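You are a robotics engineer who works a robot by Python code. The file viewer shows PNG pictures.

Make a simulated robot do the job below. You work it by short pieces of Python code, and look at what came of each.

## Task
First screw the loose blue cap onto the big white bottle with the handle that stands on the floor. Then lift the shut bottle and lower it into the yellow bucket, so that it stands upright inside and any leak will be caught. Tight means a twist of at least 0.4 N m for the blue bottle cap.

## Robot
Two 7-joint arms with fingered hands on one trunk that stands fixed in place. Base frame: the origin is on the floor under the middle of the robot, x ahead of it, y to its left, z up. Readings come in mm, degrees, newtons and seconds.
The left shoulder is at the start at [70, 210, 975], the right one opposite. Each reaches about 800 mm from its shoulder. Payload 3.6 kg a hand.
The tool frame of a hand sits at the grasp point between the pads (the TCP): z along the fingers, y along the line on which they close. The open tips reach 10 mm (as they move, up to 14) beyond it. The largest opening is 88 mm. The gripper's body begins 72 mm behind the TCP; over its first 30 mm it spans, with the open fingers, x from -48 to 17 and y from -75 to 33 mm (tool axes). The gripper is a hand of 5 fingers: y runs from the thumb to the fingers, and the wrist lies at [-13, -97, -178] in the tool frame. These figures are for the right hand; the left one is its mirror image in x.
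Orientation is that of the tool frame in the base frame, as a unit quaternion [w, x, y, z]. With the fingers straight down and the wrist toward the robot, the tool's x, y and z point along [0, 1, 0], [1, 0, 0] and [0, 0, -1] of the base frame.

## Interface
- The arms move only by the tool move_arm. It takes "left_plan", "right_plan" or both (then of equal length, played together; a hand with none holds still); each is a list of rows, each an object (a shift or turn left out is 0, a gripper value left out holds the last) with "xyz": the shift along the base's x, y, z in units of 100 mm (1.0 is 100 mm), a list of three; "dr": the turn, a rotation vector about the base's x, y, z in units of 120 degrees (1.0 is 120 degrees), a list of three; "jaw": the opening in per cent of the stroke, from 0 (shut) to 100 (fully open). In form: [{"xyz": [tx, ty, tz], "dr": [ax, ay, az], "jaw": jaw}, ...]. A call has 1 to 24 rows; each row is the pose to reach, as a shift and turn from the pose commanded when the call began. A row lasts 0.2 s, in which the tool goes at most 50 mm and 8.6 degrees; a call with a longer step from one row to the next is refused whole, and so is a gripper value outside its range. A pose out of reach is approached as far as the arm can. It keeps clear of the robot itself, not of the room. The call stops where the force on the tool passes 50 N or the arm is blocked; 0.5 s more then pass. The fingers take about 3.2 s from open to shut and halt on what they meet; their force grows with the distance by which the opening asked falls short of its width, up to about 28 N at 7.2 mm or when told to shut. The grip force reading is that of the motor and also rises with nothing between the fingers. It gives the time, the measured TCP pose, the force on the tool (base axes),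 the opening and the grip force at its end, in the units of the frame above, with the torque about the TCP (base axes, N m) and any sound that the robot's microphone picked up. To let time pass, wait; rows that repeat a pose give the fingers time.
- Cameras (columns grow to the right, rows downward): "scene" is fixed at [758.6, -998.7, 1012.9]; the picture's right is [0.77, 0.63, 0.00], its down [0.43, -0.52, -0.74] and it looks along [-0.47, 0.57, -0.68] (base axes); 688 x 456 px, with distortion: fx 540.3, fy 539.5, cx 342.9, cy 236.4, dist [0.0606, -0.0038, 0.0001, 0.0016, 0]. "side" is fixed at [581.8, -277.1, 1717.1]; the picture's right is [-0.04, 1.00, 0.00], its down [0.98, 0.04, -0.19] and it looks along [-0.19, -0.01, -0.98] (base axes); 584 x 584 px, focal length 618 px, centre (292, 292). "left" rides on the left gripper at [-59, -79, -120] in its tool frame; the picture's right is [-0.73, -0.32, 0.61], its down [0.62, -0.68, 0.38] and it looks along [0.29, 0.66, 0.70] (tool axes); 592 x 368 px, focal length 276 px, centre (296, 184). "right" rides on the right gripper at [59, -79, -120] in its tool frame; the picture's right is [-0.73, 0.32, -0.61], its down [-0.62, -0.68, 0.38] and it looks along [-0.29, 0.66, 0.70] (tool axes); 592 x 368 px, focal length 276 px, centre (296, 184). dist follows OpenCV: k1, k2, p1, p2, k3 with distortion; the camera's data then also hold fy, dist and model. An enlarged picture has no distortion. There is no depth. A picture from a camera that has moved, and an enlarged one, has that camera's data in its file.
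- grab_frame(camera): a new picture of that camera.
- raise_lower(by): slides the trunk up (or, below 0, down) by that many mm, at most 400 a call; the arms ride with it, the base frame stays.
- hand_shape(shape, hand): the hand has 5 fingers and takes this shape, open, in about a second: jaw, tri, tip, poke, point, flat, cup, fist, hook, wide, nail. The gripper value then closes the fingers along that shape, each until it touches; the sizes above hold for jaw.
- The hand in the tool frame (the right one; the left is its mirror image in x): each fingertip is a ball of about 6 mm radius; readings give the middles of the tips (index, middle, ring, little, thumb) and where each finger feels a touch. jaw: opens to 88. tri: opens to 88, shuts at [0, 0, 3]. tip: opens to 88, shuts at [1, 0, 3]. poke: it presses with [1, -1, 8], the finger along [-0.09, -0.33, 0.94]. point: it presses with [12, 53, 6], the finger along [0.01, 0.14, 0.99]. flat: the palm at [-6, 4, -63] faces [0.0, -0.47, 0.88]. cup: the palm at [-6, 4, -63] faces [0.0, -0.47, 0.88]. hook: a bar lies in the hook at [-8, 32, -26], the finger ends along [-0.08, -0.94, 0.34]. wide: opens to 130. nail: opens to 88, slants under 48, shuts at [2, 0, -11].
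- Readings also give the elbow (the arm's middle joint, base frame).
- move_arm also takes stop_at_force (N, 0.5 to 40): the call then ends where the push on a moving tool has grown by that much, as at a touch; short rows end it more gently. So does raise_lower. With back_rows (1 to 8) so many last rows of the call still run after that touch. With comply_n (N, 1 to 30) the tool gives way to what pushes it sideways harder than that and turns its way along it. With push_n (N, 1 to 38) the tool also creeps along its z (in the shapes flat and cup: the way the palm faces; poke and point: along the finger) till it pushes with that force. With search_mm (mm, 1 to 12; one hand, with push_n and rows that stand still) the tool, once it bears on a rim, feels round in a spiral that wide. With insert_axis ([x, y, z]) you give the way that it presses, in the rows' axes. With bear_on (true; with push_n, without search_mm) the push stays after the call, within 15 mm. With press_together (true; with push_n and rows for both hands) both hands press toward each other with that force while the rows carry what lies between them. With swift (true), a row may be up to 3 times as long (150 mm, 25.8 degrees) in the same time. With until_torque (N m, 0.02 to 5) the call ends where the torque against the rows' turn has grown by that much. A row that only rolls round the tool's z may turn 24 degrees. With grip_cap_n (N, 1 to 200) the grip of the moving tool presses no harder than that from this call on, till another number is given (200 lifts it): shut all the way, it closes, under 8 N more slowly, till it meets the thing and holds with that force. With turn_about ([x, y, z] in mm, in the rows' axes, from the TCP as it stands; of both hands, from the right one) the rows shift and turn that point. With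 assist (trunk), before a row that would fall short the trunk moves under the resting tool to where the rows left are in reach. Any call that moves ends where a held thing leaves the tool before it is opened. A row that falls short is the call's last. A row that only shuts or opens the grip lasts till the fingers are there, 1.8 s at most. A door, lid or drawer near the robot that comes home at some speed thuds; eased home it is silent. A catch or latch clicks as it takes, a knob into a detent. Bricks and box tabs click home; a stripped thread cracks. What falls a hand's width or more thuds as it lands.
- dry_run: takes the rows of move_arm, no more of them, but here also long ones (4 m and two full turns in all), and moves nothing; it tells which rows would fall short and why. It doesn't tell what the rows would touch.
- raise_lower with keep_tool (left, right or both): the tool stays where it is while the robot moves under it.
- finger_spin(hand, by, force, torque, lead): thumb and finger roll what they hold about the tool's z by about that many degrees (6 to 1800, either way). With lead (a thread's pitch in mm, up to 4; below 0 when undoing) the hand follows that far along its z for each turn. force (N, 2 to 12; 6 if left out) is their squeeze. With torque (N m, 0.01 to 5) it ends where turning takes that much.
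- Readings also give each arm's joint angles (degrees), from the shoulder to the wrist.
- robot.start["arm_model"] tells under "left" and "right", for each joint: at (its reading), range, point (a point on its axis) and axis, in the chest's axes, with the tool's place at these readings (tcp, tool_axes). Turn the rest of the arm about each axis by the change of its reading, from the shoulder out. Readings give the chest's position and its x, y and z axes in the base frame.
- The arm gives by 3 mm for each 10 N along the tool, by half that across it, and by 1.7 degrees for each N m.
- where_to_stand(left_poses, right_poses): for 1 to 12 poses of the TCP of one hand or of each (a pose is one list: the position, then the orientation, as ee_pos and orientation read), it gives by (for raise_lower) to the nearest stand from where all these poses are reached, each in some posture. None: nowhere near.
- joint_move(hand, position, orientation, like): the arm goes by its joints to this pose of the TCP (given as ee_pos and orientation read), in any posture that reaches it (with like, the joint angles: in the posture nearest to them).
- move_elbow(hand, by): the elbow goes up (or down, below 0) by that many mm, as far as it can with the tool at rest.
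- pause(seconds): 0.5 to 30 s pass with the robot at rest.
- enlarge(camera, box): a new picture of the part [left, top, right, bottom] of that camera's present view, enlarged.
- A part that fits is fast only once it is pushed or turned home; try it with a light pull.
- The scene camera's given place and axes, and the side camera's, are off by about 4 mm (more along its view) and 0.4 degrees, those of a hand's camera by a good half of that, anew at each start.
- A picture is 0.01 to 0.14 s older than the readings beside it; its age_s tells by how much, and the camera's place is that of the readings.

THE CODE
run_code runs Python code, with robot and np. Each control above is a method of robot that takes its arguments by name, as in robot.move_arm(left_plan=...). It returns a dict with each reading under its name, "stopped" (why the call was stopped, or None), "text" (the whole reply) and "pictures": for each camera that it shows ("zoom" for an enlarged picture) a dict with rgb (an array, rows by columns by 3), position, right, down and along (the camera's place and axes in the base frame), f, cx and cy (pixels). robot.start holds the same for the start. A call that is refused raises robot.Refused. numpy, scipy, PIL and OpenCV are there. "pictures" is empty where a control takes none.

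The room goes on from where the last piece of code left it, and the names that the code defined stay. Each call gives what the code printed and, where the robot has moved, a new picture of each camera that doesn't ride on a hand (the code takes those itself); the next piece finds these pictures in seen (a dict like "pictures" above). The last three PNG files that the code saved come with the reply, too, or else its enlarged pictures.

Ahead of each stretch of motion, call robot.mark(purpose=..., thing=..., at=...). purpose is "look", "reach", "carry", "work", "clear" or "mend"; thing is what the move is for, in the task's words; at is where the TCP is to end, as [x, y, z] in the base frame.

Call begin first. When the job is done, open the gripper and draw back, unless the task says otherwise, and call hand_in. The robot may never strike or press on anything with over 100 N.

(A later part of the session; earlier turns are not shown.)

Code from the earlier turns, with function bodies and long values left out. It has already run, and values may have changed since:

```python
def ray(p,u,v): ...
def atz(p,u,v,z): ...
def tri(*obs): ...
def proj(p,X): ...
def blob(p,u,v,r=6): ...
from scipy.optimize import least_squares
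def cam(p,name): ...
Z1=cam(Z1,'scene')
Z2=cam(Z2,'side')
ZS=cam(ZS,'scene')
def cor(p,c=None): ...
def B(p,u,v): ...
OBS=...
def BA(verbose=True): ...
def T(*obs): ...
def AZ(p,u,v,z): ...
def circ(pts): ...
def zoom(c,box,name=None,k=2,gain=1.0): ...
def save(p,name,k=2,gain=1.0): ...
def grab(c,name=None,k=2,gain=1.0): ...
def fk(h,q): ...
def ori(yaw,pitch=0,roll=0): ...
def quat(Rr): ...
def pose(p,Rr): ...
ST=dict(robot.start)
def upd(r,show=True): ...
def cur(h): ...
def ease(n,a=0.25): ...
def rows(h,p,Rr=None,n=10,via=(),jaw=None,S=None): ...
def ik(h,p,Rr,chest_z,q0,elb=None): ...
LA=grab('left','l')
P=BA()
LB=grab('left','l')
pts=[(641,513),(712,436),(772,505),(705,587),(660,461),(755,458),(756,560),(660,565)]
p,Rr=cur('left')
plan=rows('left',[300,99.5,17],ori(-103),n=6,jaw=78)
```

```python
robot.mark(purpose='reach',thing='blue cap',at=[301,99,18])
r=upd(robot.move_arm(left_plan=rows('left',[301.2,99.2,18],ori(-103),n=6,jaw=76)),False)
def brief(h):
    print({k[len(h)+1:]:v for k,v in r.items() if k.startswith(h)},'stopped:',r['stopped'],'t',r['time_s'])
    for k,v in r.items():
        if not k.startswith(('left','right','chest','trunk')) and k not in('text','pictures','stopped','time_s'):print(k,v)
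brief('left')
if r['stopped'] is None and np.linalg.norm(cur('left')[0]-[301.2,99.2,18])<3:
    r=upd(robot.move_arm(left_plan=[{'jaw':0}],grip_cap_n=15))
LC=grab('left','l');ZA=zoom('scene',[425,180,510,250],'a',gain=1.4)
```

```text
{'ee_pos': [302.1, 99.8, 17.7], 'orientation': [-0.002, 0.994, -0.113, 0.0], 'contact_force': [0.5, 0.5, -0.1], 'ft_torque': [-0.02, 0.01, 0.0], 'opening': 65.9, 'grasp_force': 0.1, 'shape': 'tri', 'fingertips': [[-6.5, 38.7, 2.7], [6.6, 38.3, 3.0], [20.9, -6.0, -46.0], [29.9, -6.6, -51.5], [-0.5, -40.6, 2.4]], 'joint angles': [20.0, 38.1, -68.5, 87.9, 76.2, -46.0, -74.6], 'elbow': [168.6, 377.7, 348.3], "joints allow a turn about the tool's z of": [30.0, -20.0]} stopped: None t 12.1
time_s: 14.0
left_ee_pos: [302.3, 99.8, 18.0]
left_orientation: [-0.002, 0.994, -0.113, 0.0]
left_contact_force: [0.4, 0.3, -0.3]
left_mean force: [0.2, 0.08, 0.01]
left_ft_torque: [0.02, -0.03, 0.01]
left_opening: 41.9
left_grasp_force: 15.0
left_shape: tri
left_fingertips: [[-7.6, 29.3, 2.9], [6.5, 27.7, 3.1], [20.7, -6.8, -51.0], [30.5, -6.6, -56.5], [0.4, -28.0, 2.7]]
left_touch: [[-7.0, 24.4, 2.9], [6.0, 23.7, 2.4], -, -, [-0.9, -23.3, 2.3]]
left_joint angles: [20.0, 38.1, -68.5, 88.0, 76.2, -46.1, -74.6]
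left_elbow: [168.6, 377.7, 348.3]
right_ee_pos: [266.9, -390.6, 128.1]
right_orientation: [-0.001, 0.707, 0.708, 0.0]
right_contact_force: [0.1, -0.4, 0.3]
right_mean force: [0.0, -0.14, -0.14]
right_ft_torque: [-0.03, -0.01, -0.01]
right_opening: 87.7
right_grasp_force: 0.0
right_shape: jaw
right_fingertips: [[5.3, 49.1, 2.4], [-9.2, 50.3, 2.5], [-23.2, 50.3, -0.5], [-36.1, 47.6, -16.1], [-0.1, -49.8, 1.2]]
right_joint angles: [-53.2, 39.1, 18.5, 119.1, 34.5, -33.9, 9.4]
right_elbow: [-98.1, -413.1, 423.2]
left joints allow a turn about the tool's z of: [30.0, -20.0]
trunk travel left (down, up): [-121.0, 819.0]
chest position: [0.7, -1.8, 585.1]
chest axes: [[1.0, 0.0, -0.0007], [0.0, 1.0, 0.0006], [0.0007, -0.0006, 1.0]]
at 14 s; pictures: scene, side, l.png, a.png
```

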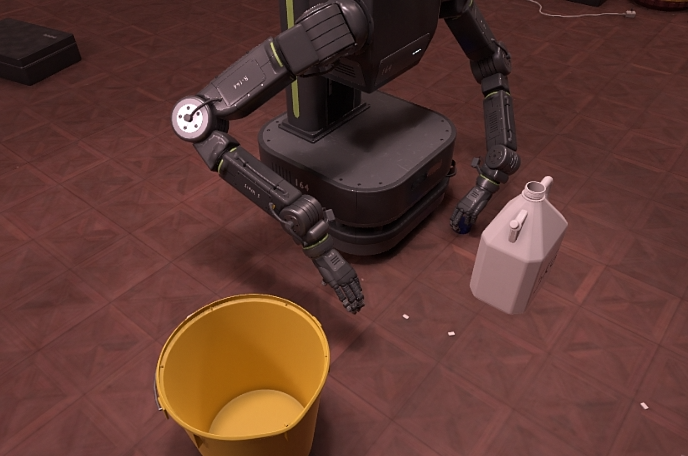

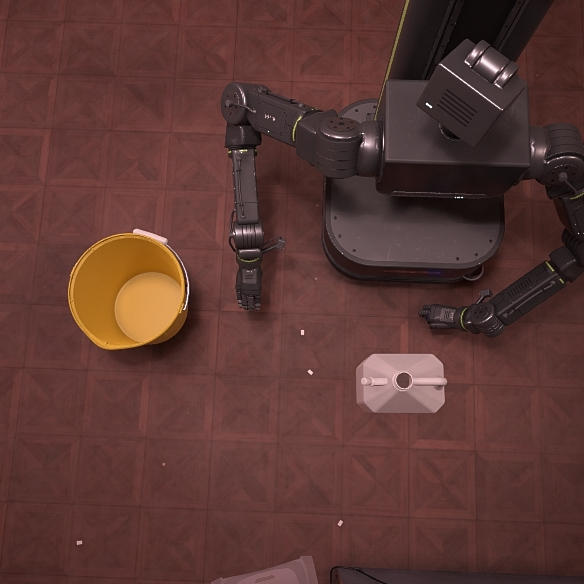

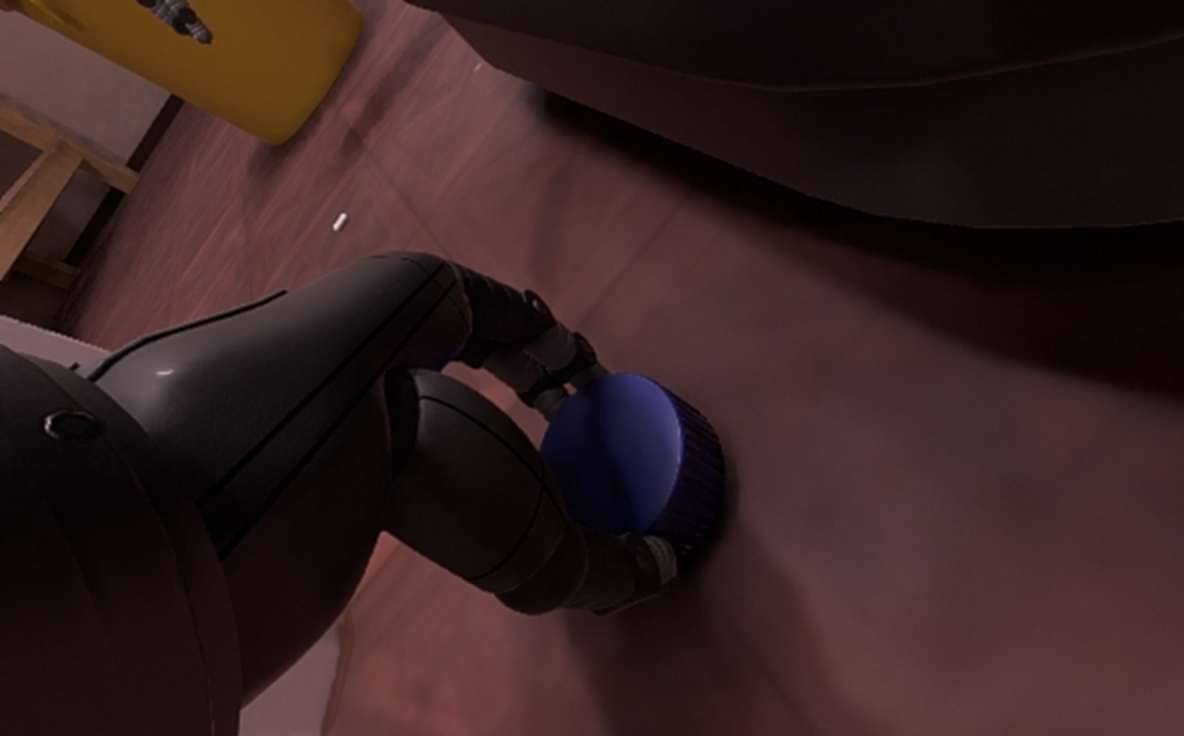

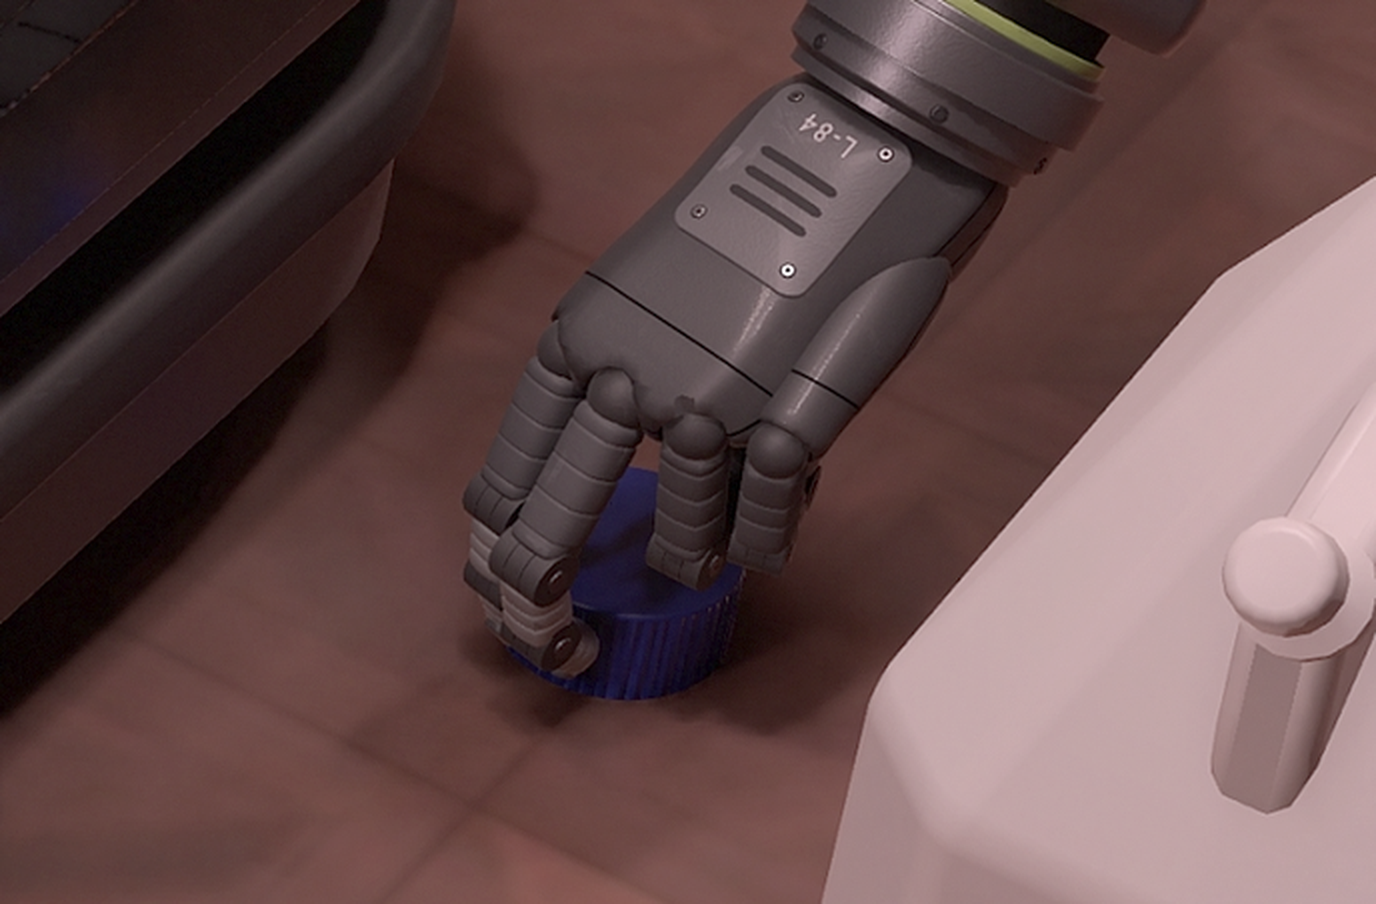

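```python
for ys in [(20,-30,-90),(20,-30,-100),(20,-110),(20,-120),(30,-130),(40,0),(60,0)]:
    print(ys,robot.where_to_stand(left_poses=[pose([500,-39,z],ori(y)) for y in ys for z in (318,345)])['text'])
print(robot.where_to_stand(right_poses=[pose([502,-100,253],ori(2,0,60))])['text'])
for cz in (640,680,720,760,800):
    q=np.array(ST['left_joint angles']);out=[]
    for y in (-140,-130,-120,-110,-100,-60,-20,0,20,30,40,50):
        q,e,el=ik('left',[500,-39,325],ori(y),cz,q);out.append((y,round(e),int(q[3]),int(q[5])))
    print(cz,out)
p,Rr=cur('left')
c=circ([AZ(LC,u/2,v/2,22.5) for u,v in [(541,447),(572,393),(630,374),(668,396),(682,445),(672,495),(643,531)]]);print(c,Rr.inv().apply(np.r_[c[0],22.5]-p))
```

```text
(20, -30, -90) by: 0.0
(20, -30, -100) by: 0.0
(20, -110) by: -100.0
(20, -120) by: 0.0
(30, -130) by: 0.0
(40, 0) by: 0.0
(60, 0) by: -100.0
by: 0.0
640 [(-140, 0, 50, -80), (-130, 0, 57, -73), (-120, 0, 64, -65), (-110, 0, 70, -57), (-100, 0, 76, -48), (-60, 0, 95, -46), (-20, 0, 101, -73), (0, 0, 99, -80), (20, 0, 93, -80), (30, 0, 89, -80), (40, 0, 84, -80), (50, 0, 79, -80)]
680 [(-140, 0, 43, -80), (-130, 0, 51, -73), (-120, 0, 59, -65), (-110, 0, 66, -57), (-100, 0, 72, -49), (-60, 0, 91, -47), (-20, 0, 97, -71), (0, 0, 95, -80), (20, 0, 89, -80), (30, 0, 85, -80), (40, 0, 80, -80), (50, 0, 75, -80)]
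720 [(-140, 0, 32, -80), (-130, 0, 43, -72), (-120, 0, 52, -64), (-110, 0, 59, -56), (-100, 0, 66, -47), (-60, 0, 86, -45), (-20, 0, 92, -68), (0, 0, 90, -80), (20, 0, 84, -80), (30, 0, 80, -80), (40, 0, 75, -80), (50, 0, 69, -80)]
760 [(-140, 3, 11, -80), (-130, 0, 29, -70), (-120, 0, 41, -60), (-110, 0, 51, -50), (-100, 0, 58, -40), (-60, 0, 79, -37), (-20, 0, 86, -62), (0, 0, 84, -75), (20, 0, 77, -80), (30, 0, 73, -80), (40, 0, 68, -80), (50, 0, 62, -80)]
800 [(-140, 11, 11, -79), (-130, 5, 11, -77), (-120, 0, 2, -72), (-110, 7, 2, -69), (-100, 13, 2, -66), (-60, 38, 2, -49), (-20, 50, 3, -41), (0, 0, 76, -68), (20, 0, 69, -80), (30, 0, 65, -80), (40, 0, 59, -80), (50, 0, 52, -80)]
(array([300.2,  95.4]), np.float64(25.3), array([-0.4,  0.6, -0.3, -0.1, -0.2,  0.3, -0.1])) [-1.1  4.8 -4.5]
at 14 s; pictures: scene, side
```

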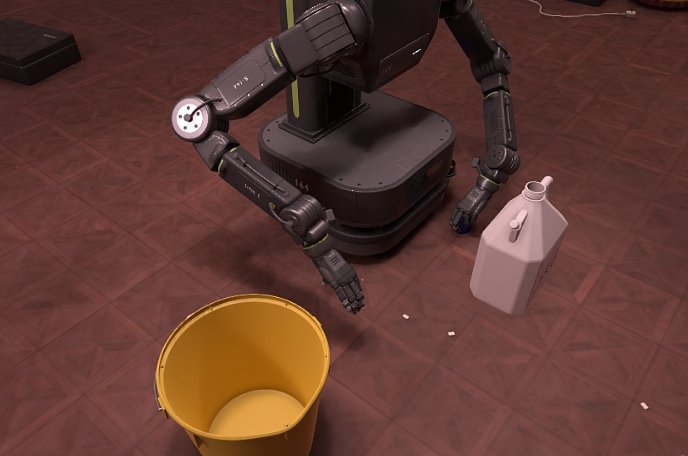

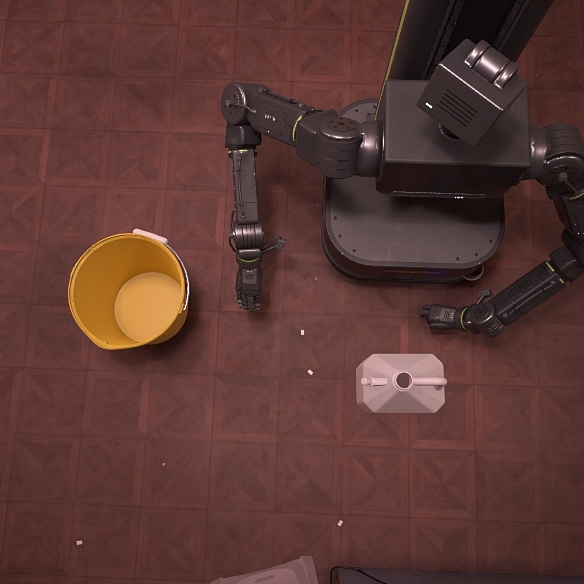

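```python
robot.mark(purpose='carry',thing='blue cap',at=[500,-39,352])
r=upd(robot.raise_lower(by=115),False);brief('left');brief('right')
RH=ori(2,0,60);hold=np.array([501.8,-100,253.]);pre=hold-RH.apply([0,0,55])
for y in (0,15,30):
    pl=rows('left',[500,-39,356],ori(y),n=20,via=[[330,100,380],[400,40,390]])
    pr=rows('right',pre,RH,n=20,via=[[480,-260,330]])
    print(y,robot.dry_run(left_plan=pl,right_plan=pr)['text'])
```

```text
{'ee_pos': [302.2, 99.0, 133.7], 'orientation': [-0.002, 0.994, -0.113, 0.0], 'contact_force': [-0.7, -0.4, 0.1], 'ft_torque': [-0.02, 0.01, -0.01], 'opening': 41.7, 'grasp_force': 15.3, 'shape': 'tri', 'fingertips': [[-7.6, 29.3, 2.9], [6.5, 27.7, 3.1], [21.6, -5.1, -55.0], [30.9, -5.1, -59.0], [0.4, -28.0, 2.7]], 'touch': [[-7.0, 24.7, 2.7], [6.0, 23.8, 3.2], None, None, [-0.6, -23.6, 2.1]], 'joint angles': [20.3, 38.2, -69.0, 88.0, 76.4, -45.8, -74.5], 'elbow': [171.2, 380.0, 461.7]} stopped: None t 16.0
{'ee_pos': [265.6, -391.6, 240.4], 'orientation': [-0.001, 0.707, 0.708, 0.0], 'contact_force': [0.4, 0.1, 0.4], 'ft_torque': [0.01, 0.0, 0.02], 'opening': 87.7, 'grasp_force': 0.0, 'shape': 'jaw', 'fingertips': [[5.3, 49.1, 2.4], [-9.2, 50.3, 2.5], [-23.2, 50.3, -0.5], [-36.1, 47.6, -16.1], [-0.1, -49.8, 1.2]], 'joint angles': [-53.1, 39.2, 18.3, 119.0, 34.4, -33.8, 9.6], 'elbow': [-99.7, -412.7, 537.3]} stopped: None t 16.0
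0 every row is in reach
left fingertips at the last pose, as now bent (base frame): [[529.0, -46.0, 353.0], [527.0, -32.0, 353.0], [495.0, -18.0, 411.0], [496.0, -8.0, 415.0], [472.0, -39.0, 353.0]]
right fingertips at the last pose, as now bent (base frame): [[552.0, -141.0, 287.0], [553.0, -147.0, 274.0], [554.0, -157.0, 264.0], [552.0, -177.0, 260.0], [453.0, -148.0, 283.0]]
15 every row is in reach
left fingertips at the last pose, as now bent (base frame): [[530.0, -38.0, 353.0], [524.0, -25.0, 353.0], [490.0, -20.0, 411.0], [488.0, -10.0, 415.0], [473.0, -46.0, 353.0]]
right fingertips at the last pose, as now bent (base frame): [[552.0, -141.0, 287.0], [553.0, -147.0, 274.0], [554.0, -157.0, 264.0], [552.0, -177.0, 260.0], [453.0, -148.0, 283.0]]
30 every row is in reach
left fingertips at the last pose, as now bent (base frame): [[528.0, -30.0, 353.0], [520.0, -19.0, 353.0], [485.0, -23.0, 411.0], [481.0, -14.0, 415.0], [476.0, -53.0, 353.0]]
right fingertips at the last pose, as now bent (base frame): [[552.0, -141.0, 287.0], [553.0, -147.0, 274.0], [554.0, -157.0, 264.0], [552.0, -177.0, 260.0], [453.0, -148.0, 283.0]]
at 16 s; pictures: scene, side
```

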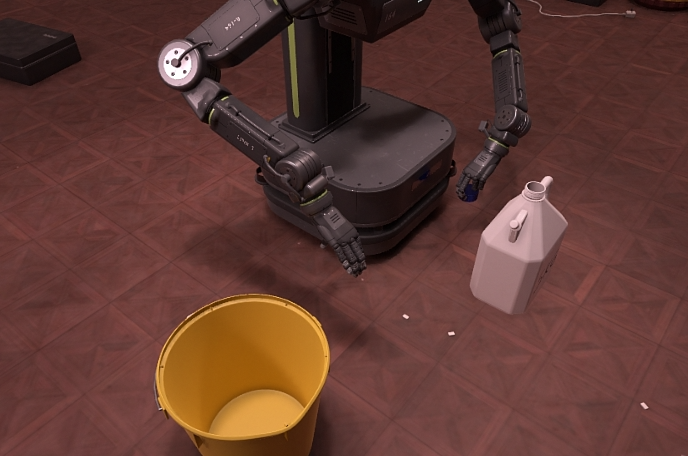

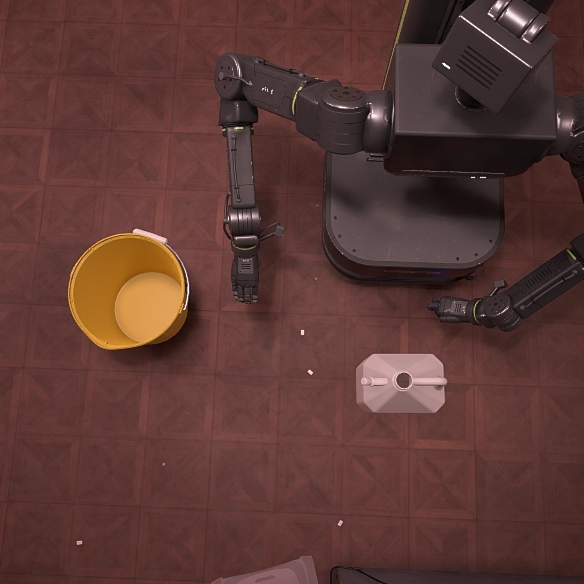

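```python
robot.mark(purpose='carry',thing='blue cap',at=[498,-39,354])
pl=rows('left',[498,-39,354],ori(15),n=20,via=[[330,100,380],[400,40,390]])
pr=rows('right',pre,RH,n=20,via=[[485,-260,330]],jaw=55)
r=upd(robot.move_arm(left_plan=pl,right_plan=pr))
LD=grab('left','l');RD1=grab('right','r');ZA=zoom('scene',[490,150,590,240],'a',gain=1.3)
```

```text
time_s: 21.2
left_ee_pos: [498.0, -36.7, 353.7]
left_orientation: [0.002, 0.61, 0.793, -0.002]
left_contact_force: [-0.5, 0.6, -0.6]
left_ft_torque: [-0.02, 0.0, 0.01]
left_opening: 41.5
left_grasp_force: 14.8
left_shape: tri
left_fingertips: [[-7.6, 29.3, 2.9], [6.5, 27.7, 3.1], [21.7, -4.0, -55.6], [30.9, -5.1, -59.0], [-0.6, -28.1, 3.1]]
left_touch: [[-7.0, 25.7, 3.0], [5.8, 24.2, 3.5], -, -, [-1.8, -23.9, 1.7]]
left_joint angles: [83.4, 6.3, -113.2, 93.9, 45.0, -80.1, 116.5]
left_elbow: [371.9, 217.1, 654.4]
right_ee_pos: [505.1, -146.6, 283.3]
right_orientation: [-0.358, 0.604, 0.623, 0.345]
right_contact_force: [0.0, 0.0, 0.6]
right_ft_torque: [0.0, 0.0, 0.03]
right_opening: 48.7
right_grasp_force: 0.1
right_shape: jaw
right_fingertips: [[5.1, 30.1, 3.9], [-9.5, 30.0, 3.7], [-23.1, 30.8, 0.8], [-36.1, 31.6, -10.1], [-0.6, -31.2, 3.3]]
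right_joint angles: [6.0, 26.2, -13.6, 82.1, 89.7, -43.8, -4.0]
right_elbow: [125.8, -339.4, 428.3]
left joints allow a turn about the tool's z of: [80.0, -60.0]
right joints allow a turn about the tool's z of: [140.0, -50.0]
trunk travel left (down, up): [-236.0, 704.0]
chest position: [2.4, -0.7, 699.9]
chest axes: [[1.0, 0.0, -0.0026], [0.0, 1.0, 0.001], [0.0026, -0.001, 1.0]]
at 21 s; pictures: scene, side, l.png, r.png, a.png
```

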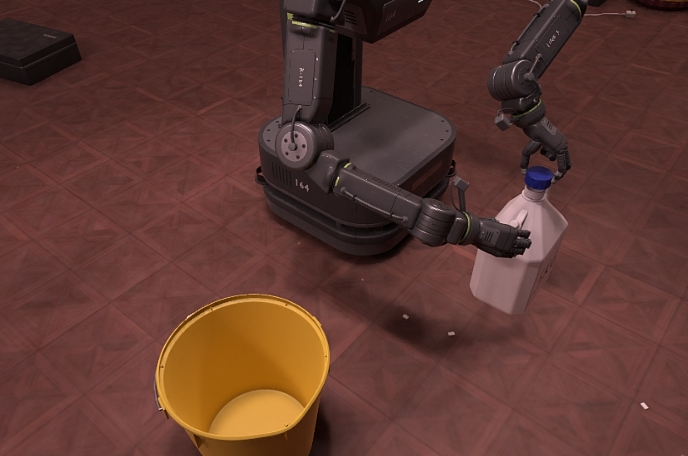

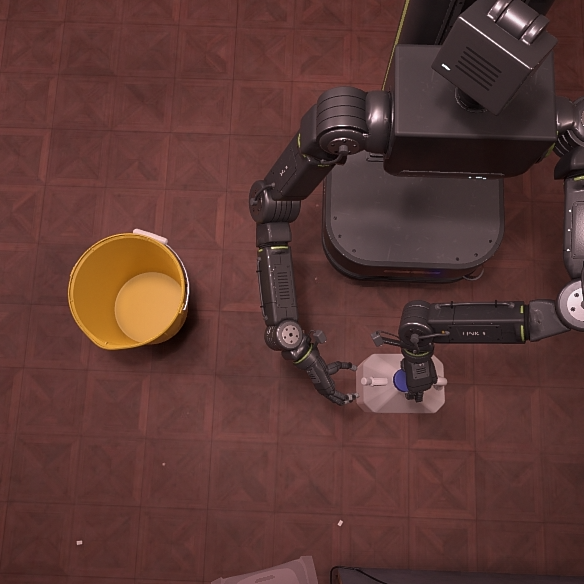

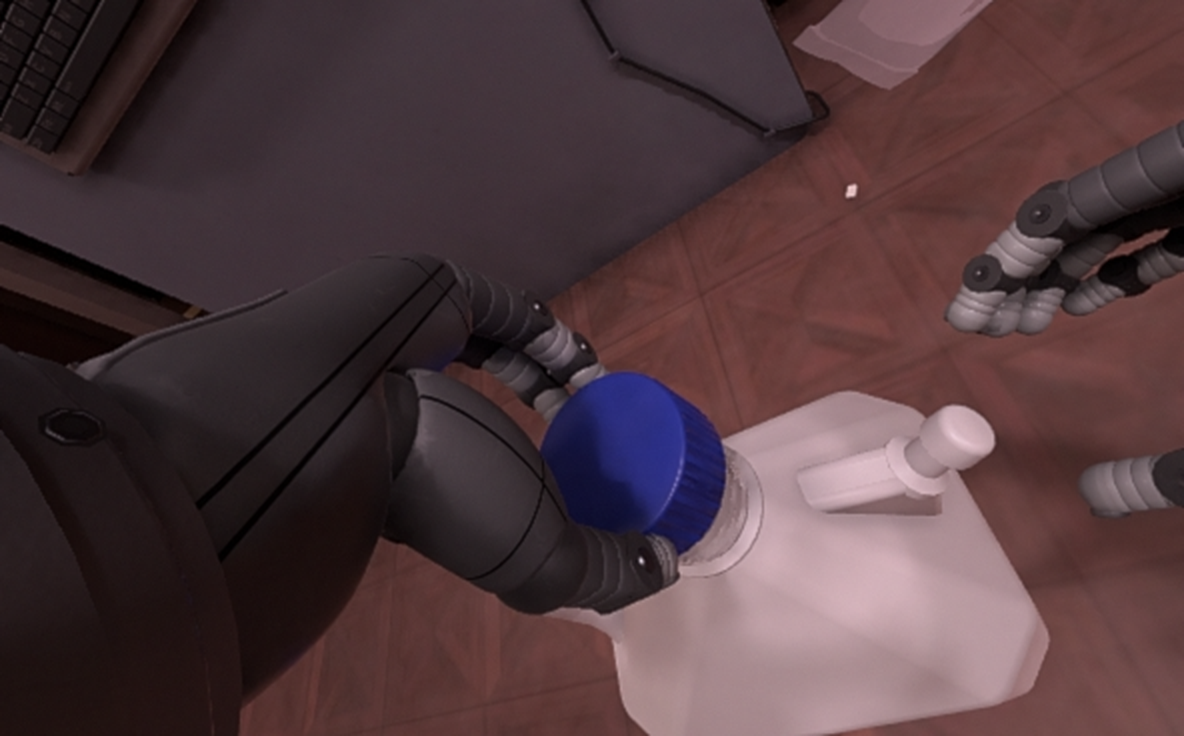

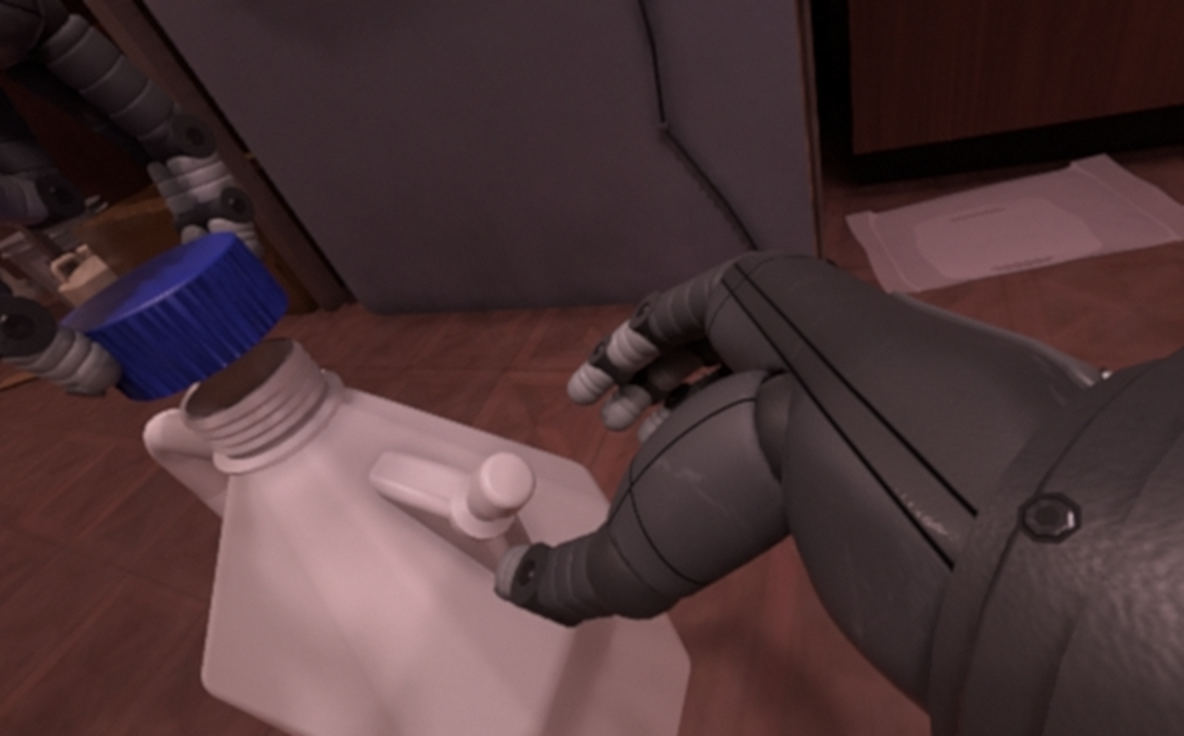

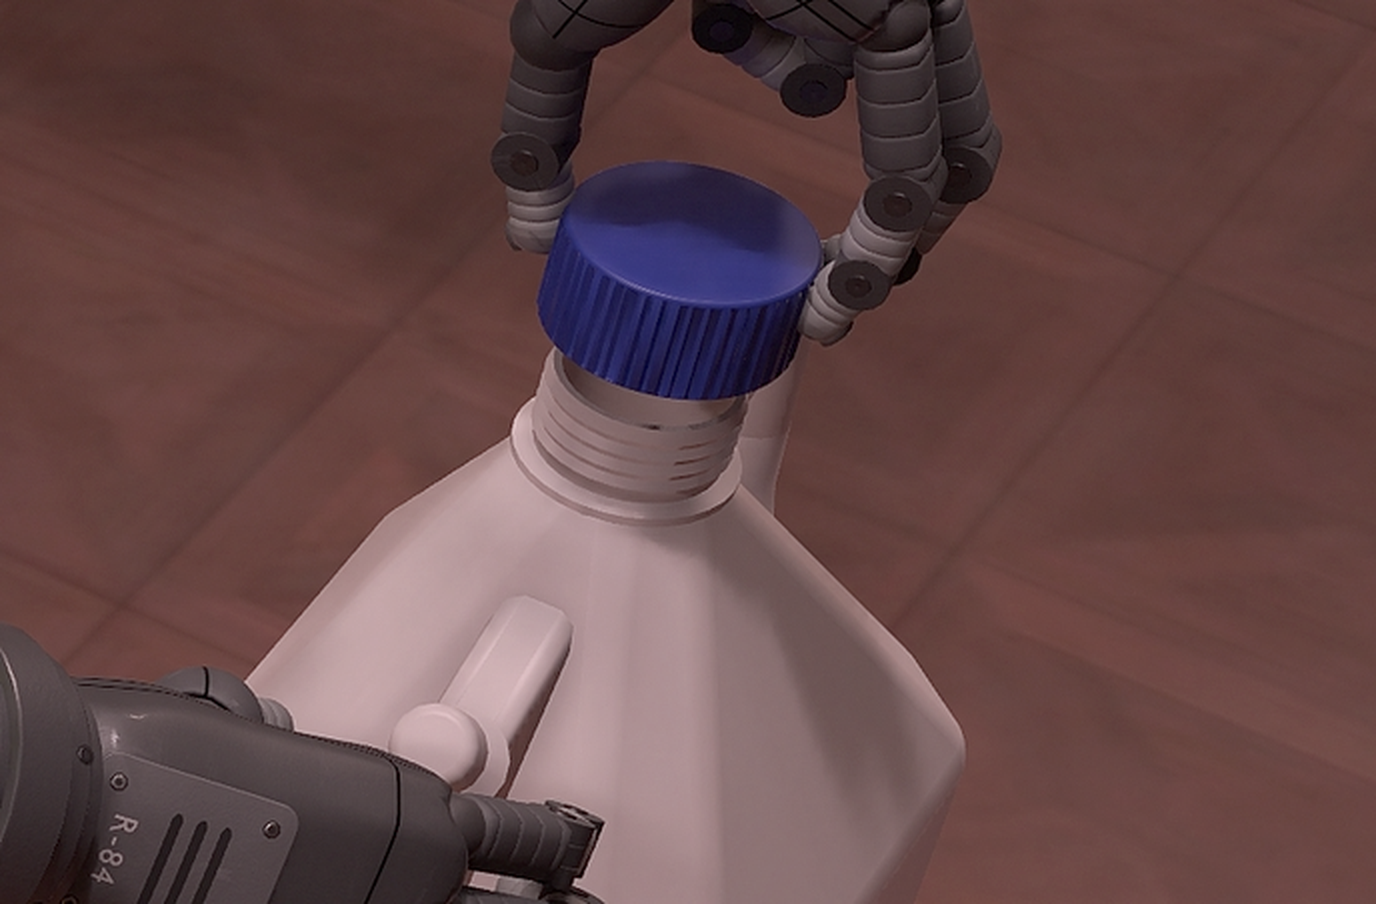

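```python
ZD=zoom('side',[355,333,452,430],'a',gain=1.2)
ZR2=zoom('right',[10,105,280,275],'b',gain=1.2)
ZL2=zoom('left',[260,165,510,320],'c',gain=1.0)
```

```text
at 21 s; pictures: a.png, b.png, c.png
```

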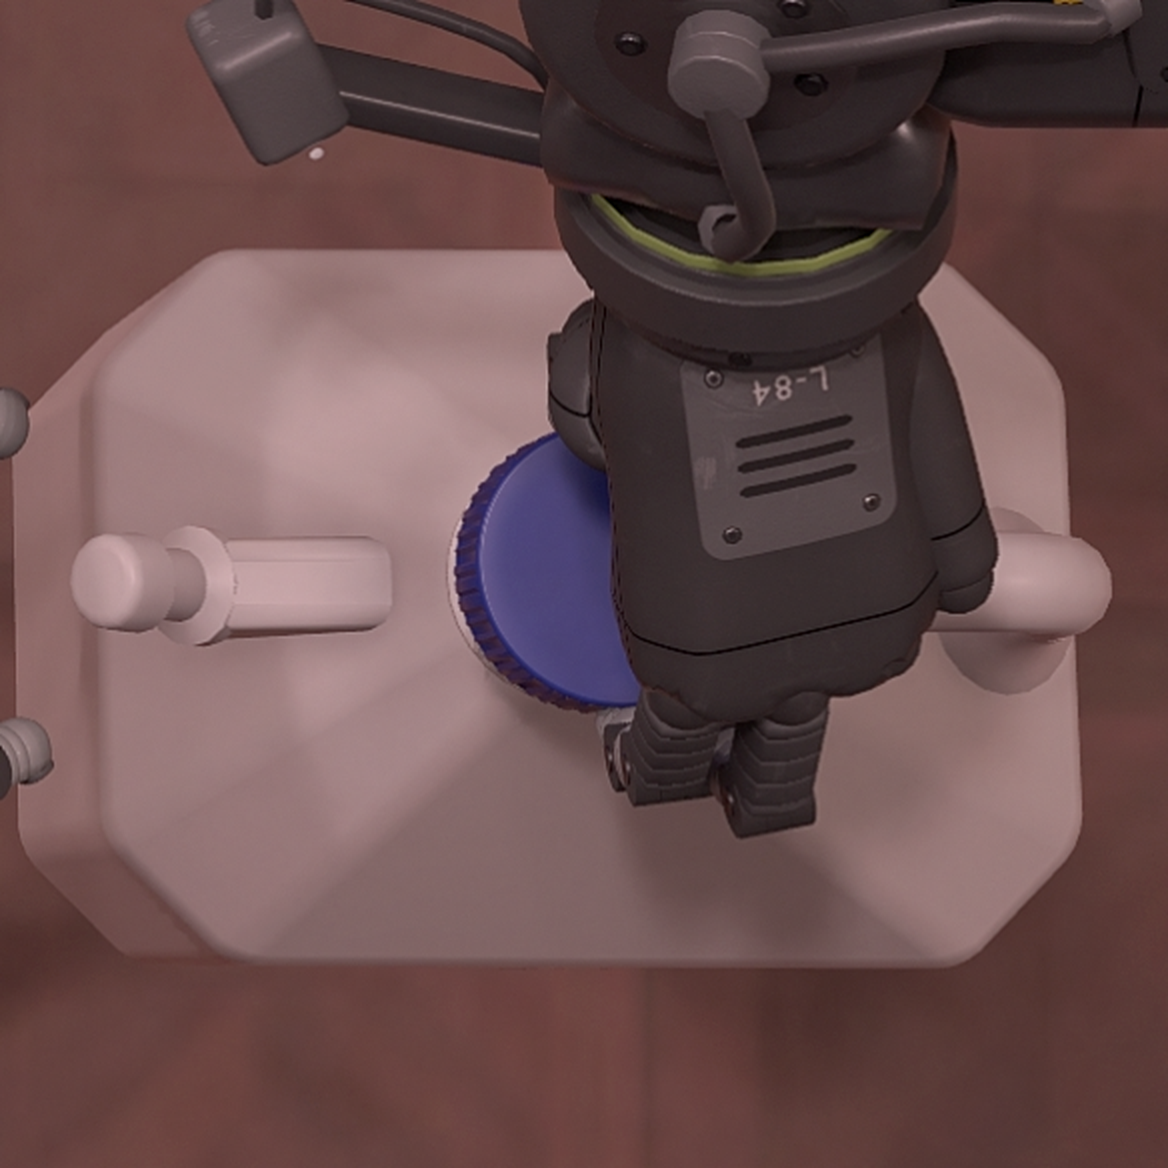

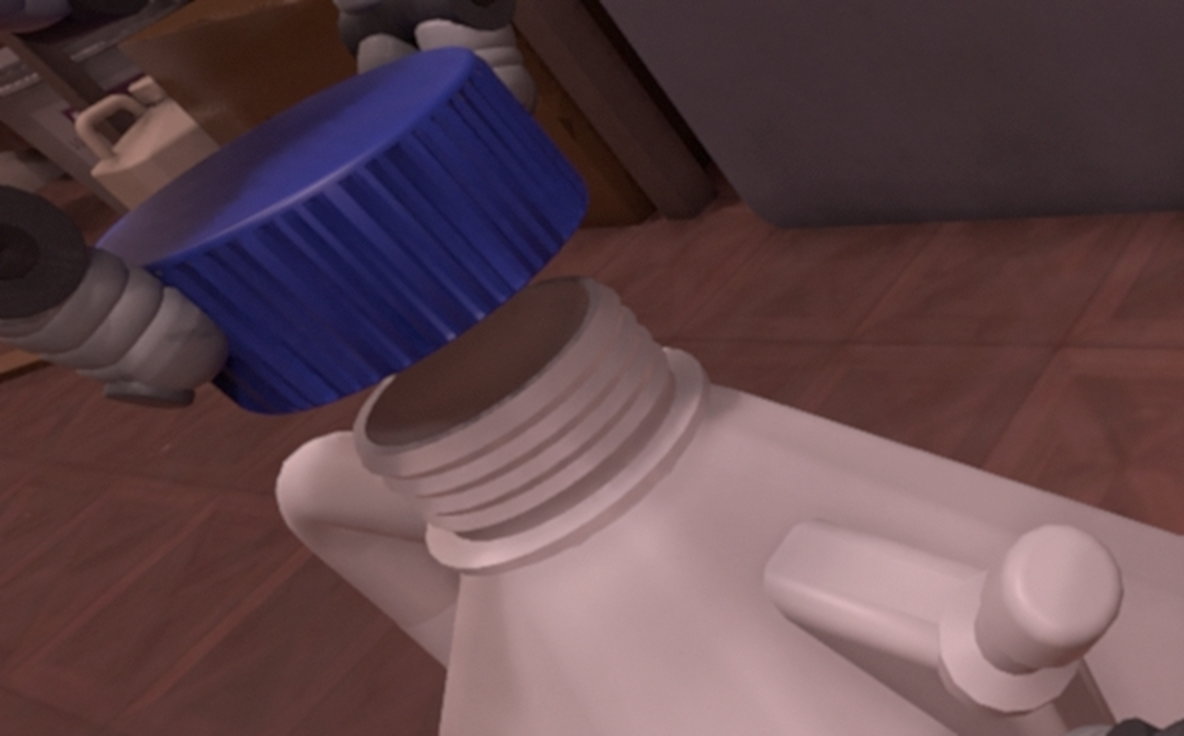

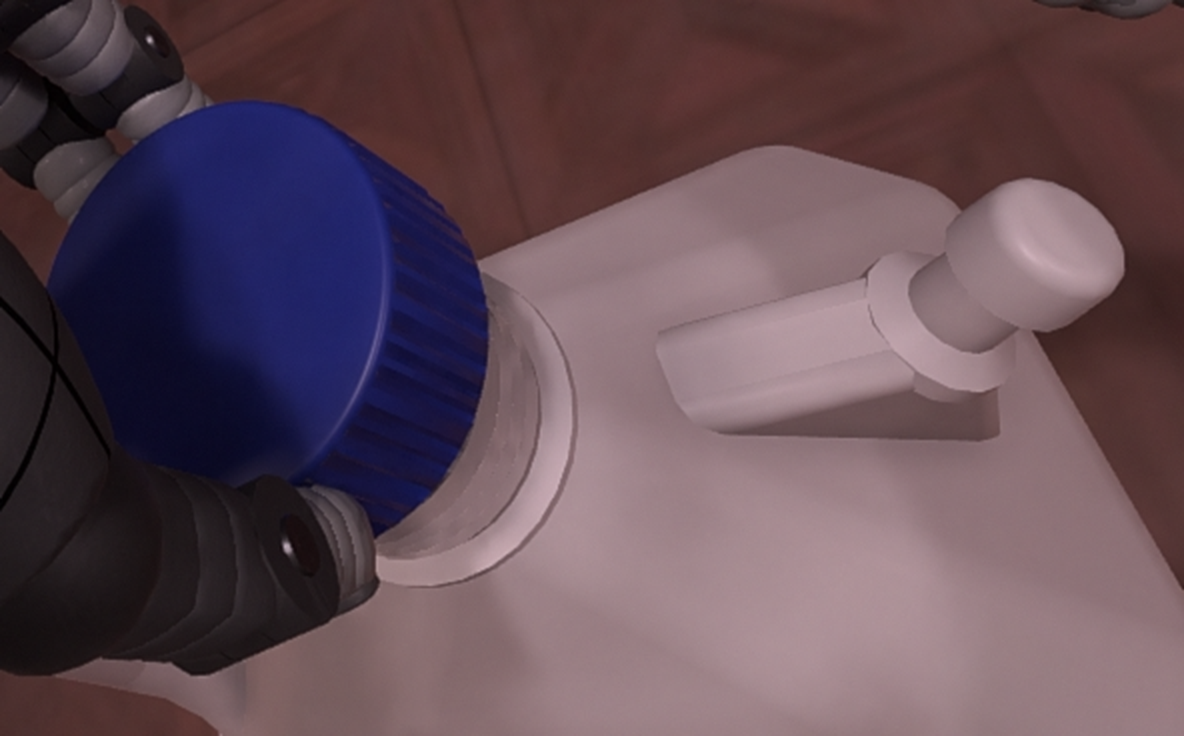

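```python
def fitc(views,x0,tilt=False):
    def f(x):
        r=[];n=np.array([x[4],x[5],1.]) if tilt else np.array([0,0,1.]);n/=np.linalg.norm(n)
        for p,pts in views:
            for u,v in pts:
                o,d=ray(cor(p),u/2,v/2);X=o+d*((x[:3]-o)@n)/(d@n);r.append(np.linalg.norm(X-x[:3])-x[3])
        return r
    s=least_squares(f,list(x0)+([0,0] if tilt else []));return np.round(s.x,3).tolist(),np.abs(s.fun).max().round(2)
capS=(ZA,[(559,220),(590,178),(665,161),(750,178),(805,215),(823,258),(790,294),(715,305),(630,287),(578,255)])
capD=(ZD,[(477,560),(490,497),(520,455),(555,435),(490,625),(530,675),(580,701),(630,706)])
capR=(ZR2,[(98,243),(200,162),(330,88),(450,47),(474,62),(400,140),(300,200),(160,265)])
capL=(ZL2,[(50,280),(130,153),(245,100),(340,133),(388,270),(365,390),(305,472)])
print('cap S+D',fitc([capS,capD],[500,-39,358,25.5]),fitc([capS,capD],[500,-39,358,25.5],True))
print('cap L+R',fitc([capL,capR],[500,-39,358,25.5]),fitc([capL,capR],[500,-39,358,25.5],True))
nS=(ZS,[(589,200),(612,166),(670,153),(745,166),(795,200),(808,237),(780,272),(725,281),(650,266),(603,232)])
nD=(Z2,[(2*236,2*401),(2*317.5,2*401),(2*276.5,2*361),(2*276.5,2*442)])
nR=(ZR2,[(356,430),(385,380),(570,276),(598,300),(560,360),(480,420),(400,453)])
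print('neck S+D',fitc([nS,nD],[500,-39,320,20.5]),'R',fitc([nR],[500,-39,320,20.5]),circ([AZ(ZR2,u/2,v/2,320.7) for u,v in nR[1]]))
print('cap bottom',fitc([(ZA,[(538,305),(560,350),(620,386),(700,400),(760,387),(795,355)]),(ZD,[(454,570),(465,630),(500,673),(550,705),(590,713),(466,510)])],[500,-39,336,25.5]))
print('flange L',circ([AZ(ZL2,u/2,v/2,300) for u,v in [(490,275),(550,330),(576,410),(550,505),(490,568),(420,586)]]))
print('spout',T((ZL2,1062/2,236/2),(ZR2,1068/2,585/2)),P['spout'])
print('web root',T((ZL2,657/2,350/2),(ZR2,782/2,548/2)),T((ZD,393/2,583/2),(ZA,545/2,602/2)), 'web low',T((ZL2,990/2,440/2),(ZS,400/2,820/2)))
```

```text
cap S+D ([499.215, -41.438, 357.896, 25.44], np.float64(0.89)) ([499.192, -41.268, 357.801, 25.593, -0.028, 0.004], np.float64(0.59))
cap L+R ([499.02, -39.531, 358.145, 25.676], np.float64(1.8)) ([499.151, -39.898, 358.167, 24.94, -0.008, -0.013], np.float64(0.87))
neck S+D ([499.105, -39.572, 320.956, 19.541], np.float64(1.17)) R ([427.023, -224.307, 395.005, 0.0], np.float64(0.0)) (array([499. , -37.4]), np.float64(19.3), array([-0.3,  0.2,  0.1, -0.3,  0.1,  0.1,  0. ]))
cap bottom ([499.564, -41.693, 335.256, 25.658], np.float64(0.43))
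flange L (array([497.7, -37.4]), np.float64(23.6), array([ 0. , -0.1,  0.2, -0.2,  0. ,  0. ]))
spout (array([ 500.8, -123.4,  276.7]), [0.7, 0.7]) [ 501.3 -124.2  276.6]
web root (array([501.6, -68.2, 278.5]), [1.4, 1.4]) (array([499.9, -70.1, 279.3]), [0.1, 0.1]) web low (array([ 493.5, -100.5,  209.3]), [0.4, 0.4])
at 21 s; pictures: none, as the robot has not moved
```

```python
hold=np.array([501.3,-97.5,255.])
robot.mark(purpose='reach',thing='big white bottle',at=hold.tolist())
r=upd(robot.move_arm(right_plan=rows('right',hold,RH,n=6,jaw=38),stop_at_force=6),False);brief('right')
if r['stopped'] is None:
    r=upd(robot.move_arm(right_plan=[{'jaw':0}],grip_cap_n=18),False);brief('right')
brief('left')
RD2=grab('right','r');ZA=zoom('scene',[490,150,590,240],'a',gain=1.3);ZL3=zoom('left',[260,165,510,320],'c',gain=1.0)
```

```text
{'ee_pos': [500.9, -97.5, 255.3], 'orientation': [-0.357, 0.601, 0.624, 0.348], 'contact_force': [0.5, 0.6, -0.2], 'ft_torque': [-0.04, -0.04, 0.0], 'opening': 33.0, 'grasp_force': 0.0, 'shape': 'jaw', 'fingertips': [[5.4, 22.0, 4.8], [-9.7, 22.7, 2.2], [-23.1, 23.6, 0.2], [-35.6, 24.0, -9.1], [0.2, -22.6, 1.3]], 'joint angles': [6.4, 20.0, -16.9, 78.5, 86.8, -39.6, -6.8], 'elbow': [127.9, -307.7, 411.9], "joints allow a turn about the tool's z of": [140.0, -60.0]} stopped: None t 24.3
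{'ee_pos': [500.2, -97.8, 256.5], 'orientation': [-0.361, 0.6, 0.622, 0.349], 'contact_force': [1.4, -0.2, 0.2], 'mean force': [1.06, 0.08, 0.11], 'ft_torque': [-0.01, -0.11, 0.01], 'opening': 14.7, 'grasp_force': 18.0, 'shape': 'jaw', 'fingertips': [[5.0, 13.1, 2.9], [-9.9, 12.5, 3.0], [-23.3, 12.6, 0.6], [-35.5, 9.7, -10.0], [-0.2, -12.1, 2.1]], 'touch': [[3.9, 8.6, 2.1], [-10.7, 8.9, 2.9], [-22.6, 8.8, 0.8], None, [-0.3, -9.7, 1.6]], 'joint angles': [6.4, 19.9, -16.7, 78.5, 87.1, -39.8, -7.0], 'elbow': [127.9, -307.7, 411.9], "joints allow a turn about the tool's z of": [140.0, -60.0]} stopped: None t 26.0
{'ee_pos': [497.9, -36.5, 353.8], 'orientation': [0.002, 0.61, 0.793, -0.002], 'contact_force': [-0.5, 0.8, 0.6], 'mean force': [-0.22, -0.01, -0.19], 'ft_torque': [-0.01, 0.01, 0.01], 'opening': 41.4, 'grasp_force': 15.7, 'shape': 'tri', 'fingertips': [[-7.6, 29.3, 2.9], [6.5, 27.7, 3.1], [21.7, -4.0, -55.6], [30.9, -5.1, -59.0], [0.4, -27.8, 2.9]], 'touch': [[-7.1, 24.6, 2.5], [5.9, 23.4, 2.7], None, None, [-0.3, -23.9, 2.0]], 'joint angles': [83.4, 6.4, -113.2, 94.0, 45.0, -80.2, 116.5], 'elbow': [374.9, 219.7, 654.3]} stopped: None t 26.0
at 26 s; pictures: scene, side, r.png, a.png, c.png
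```

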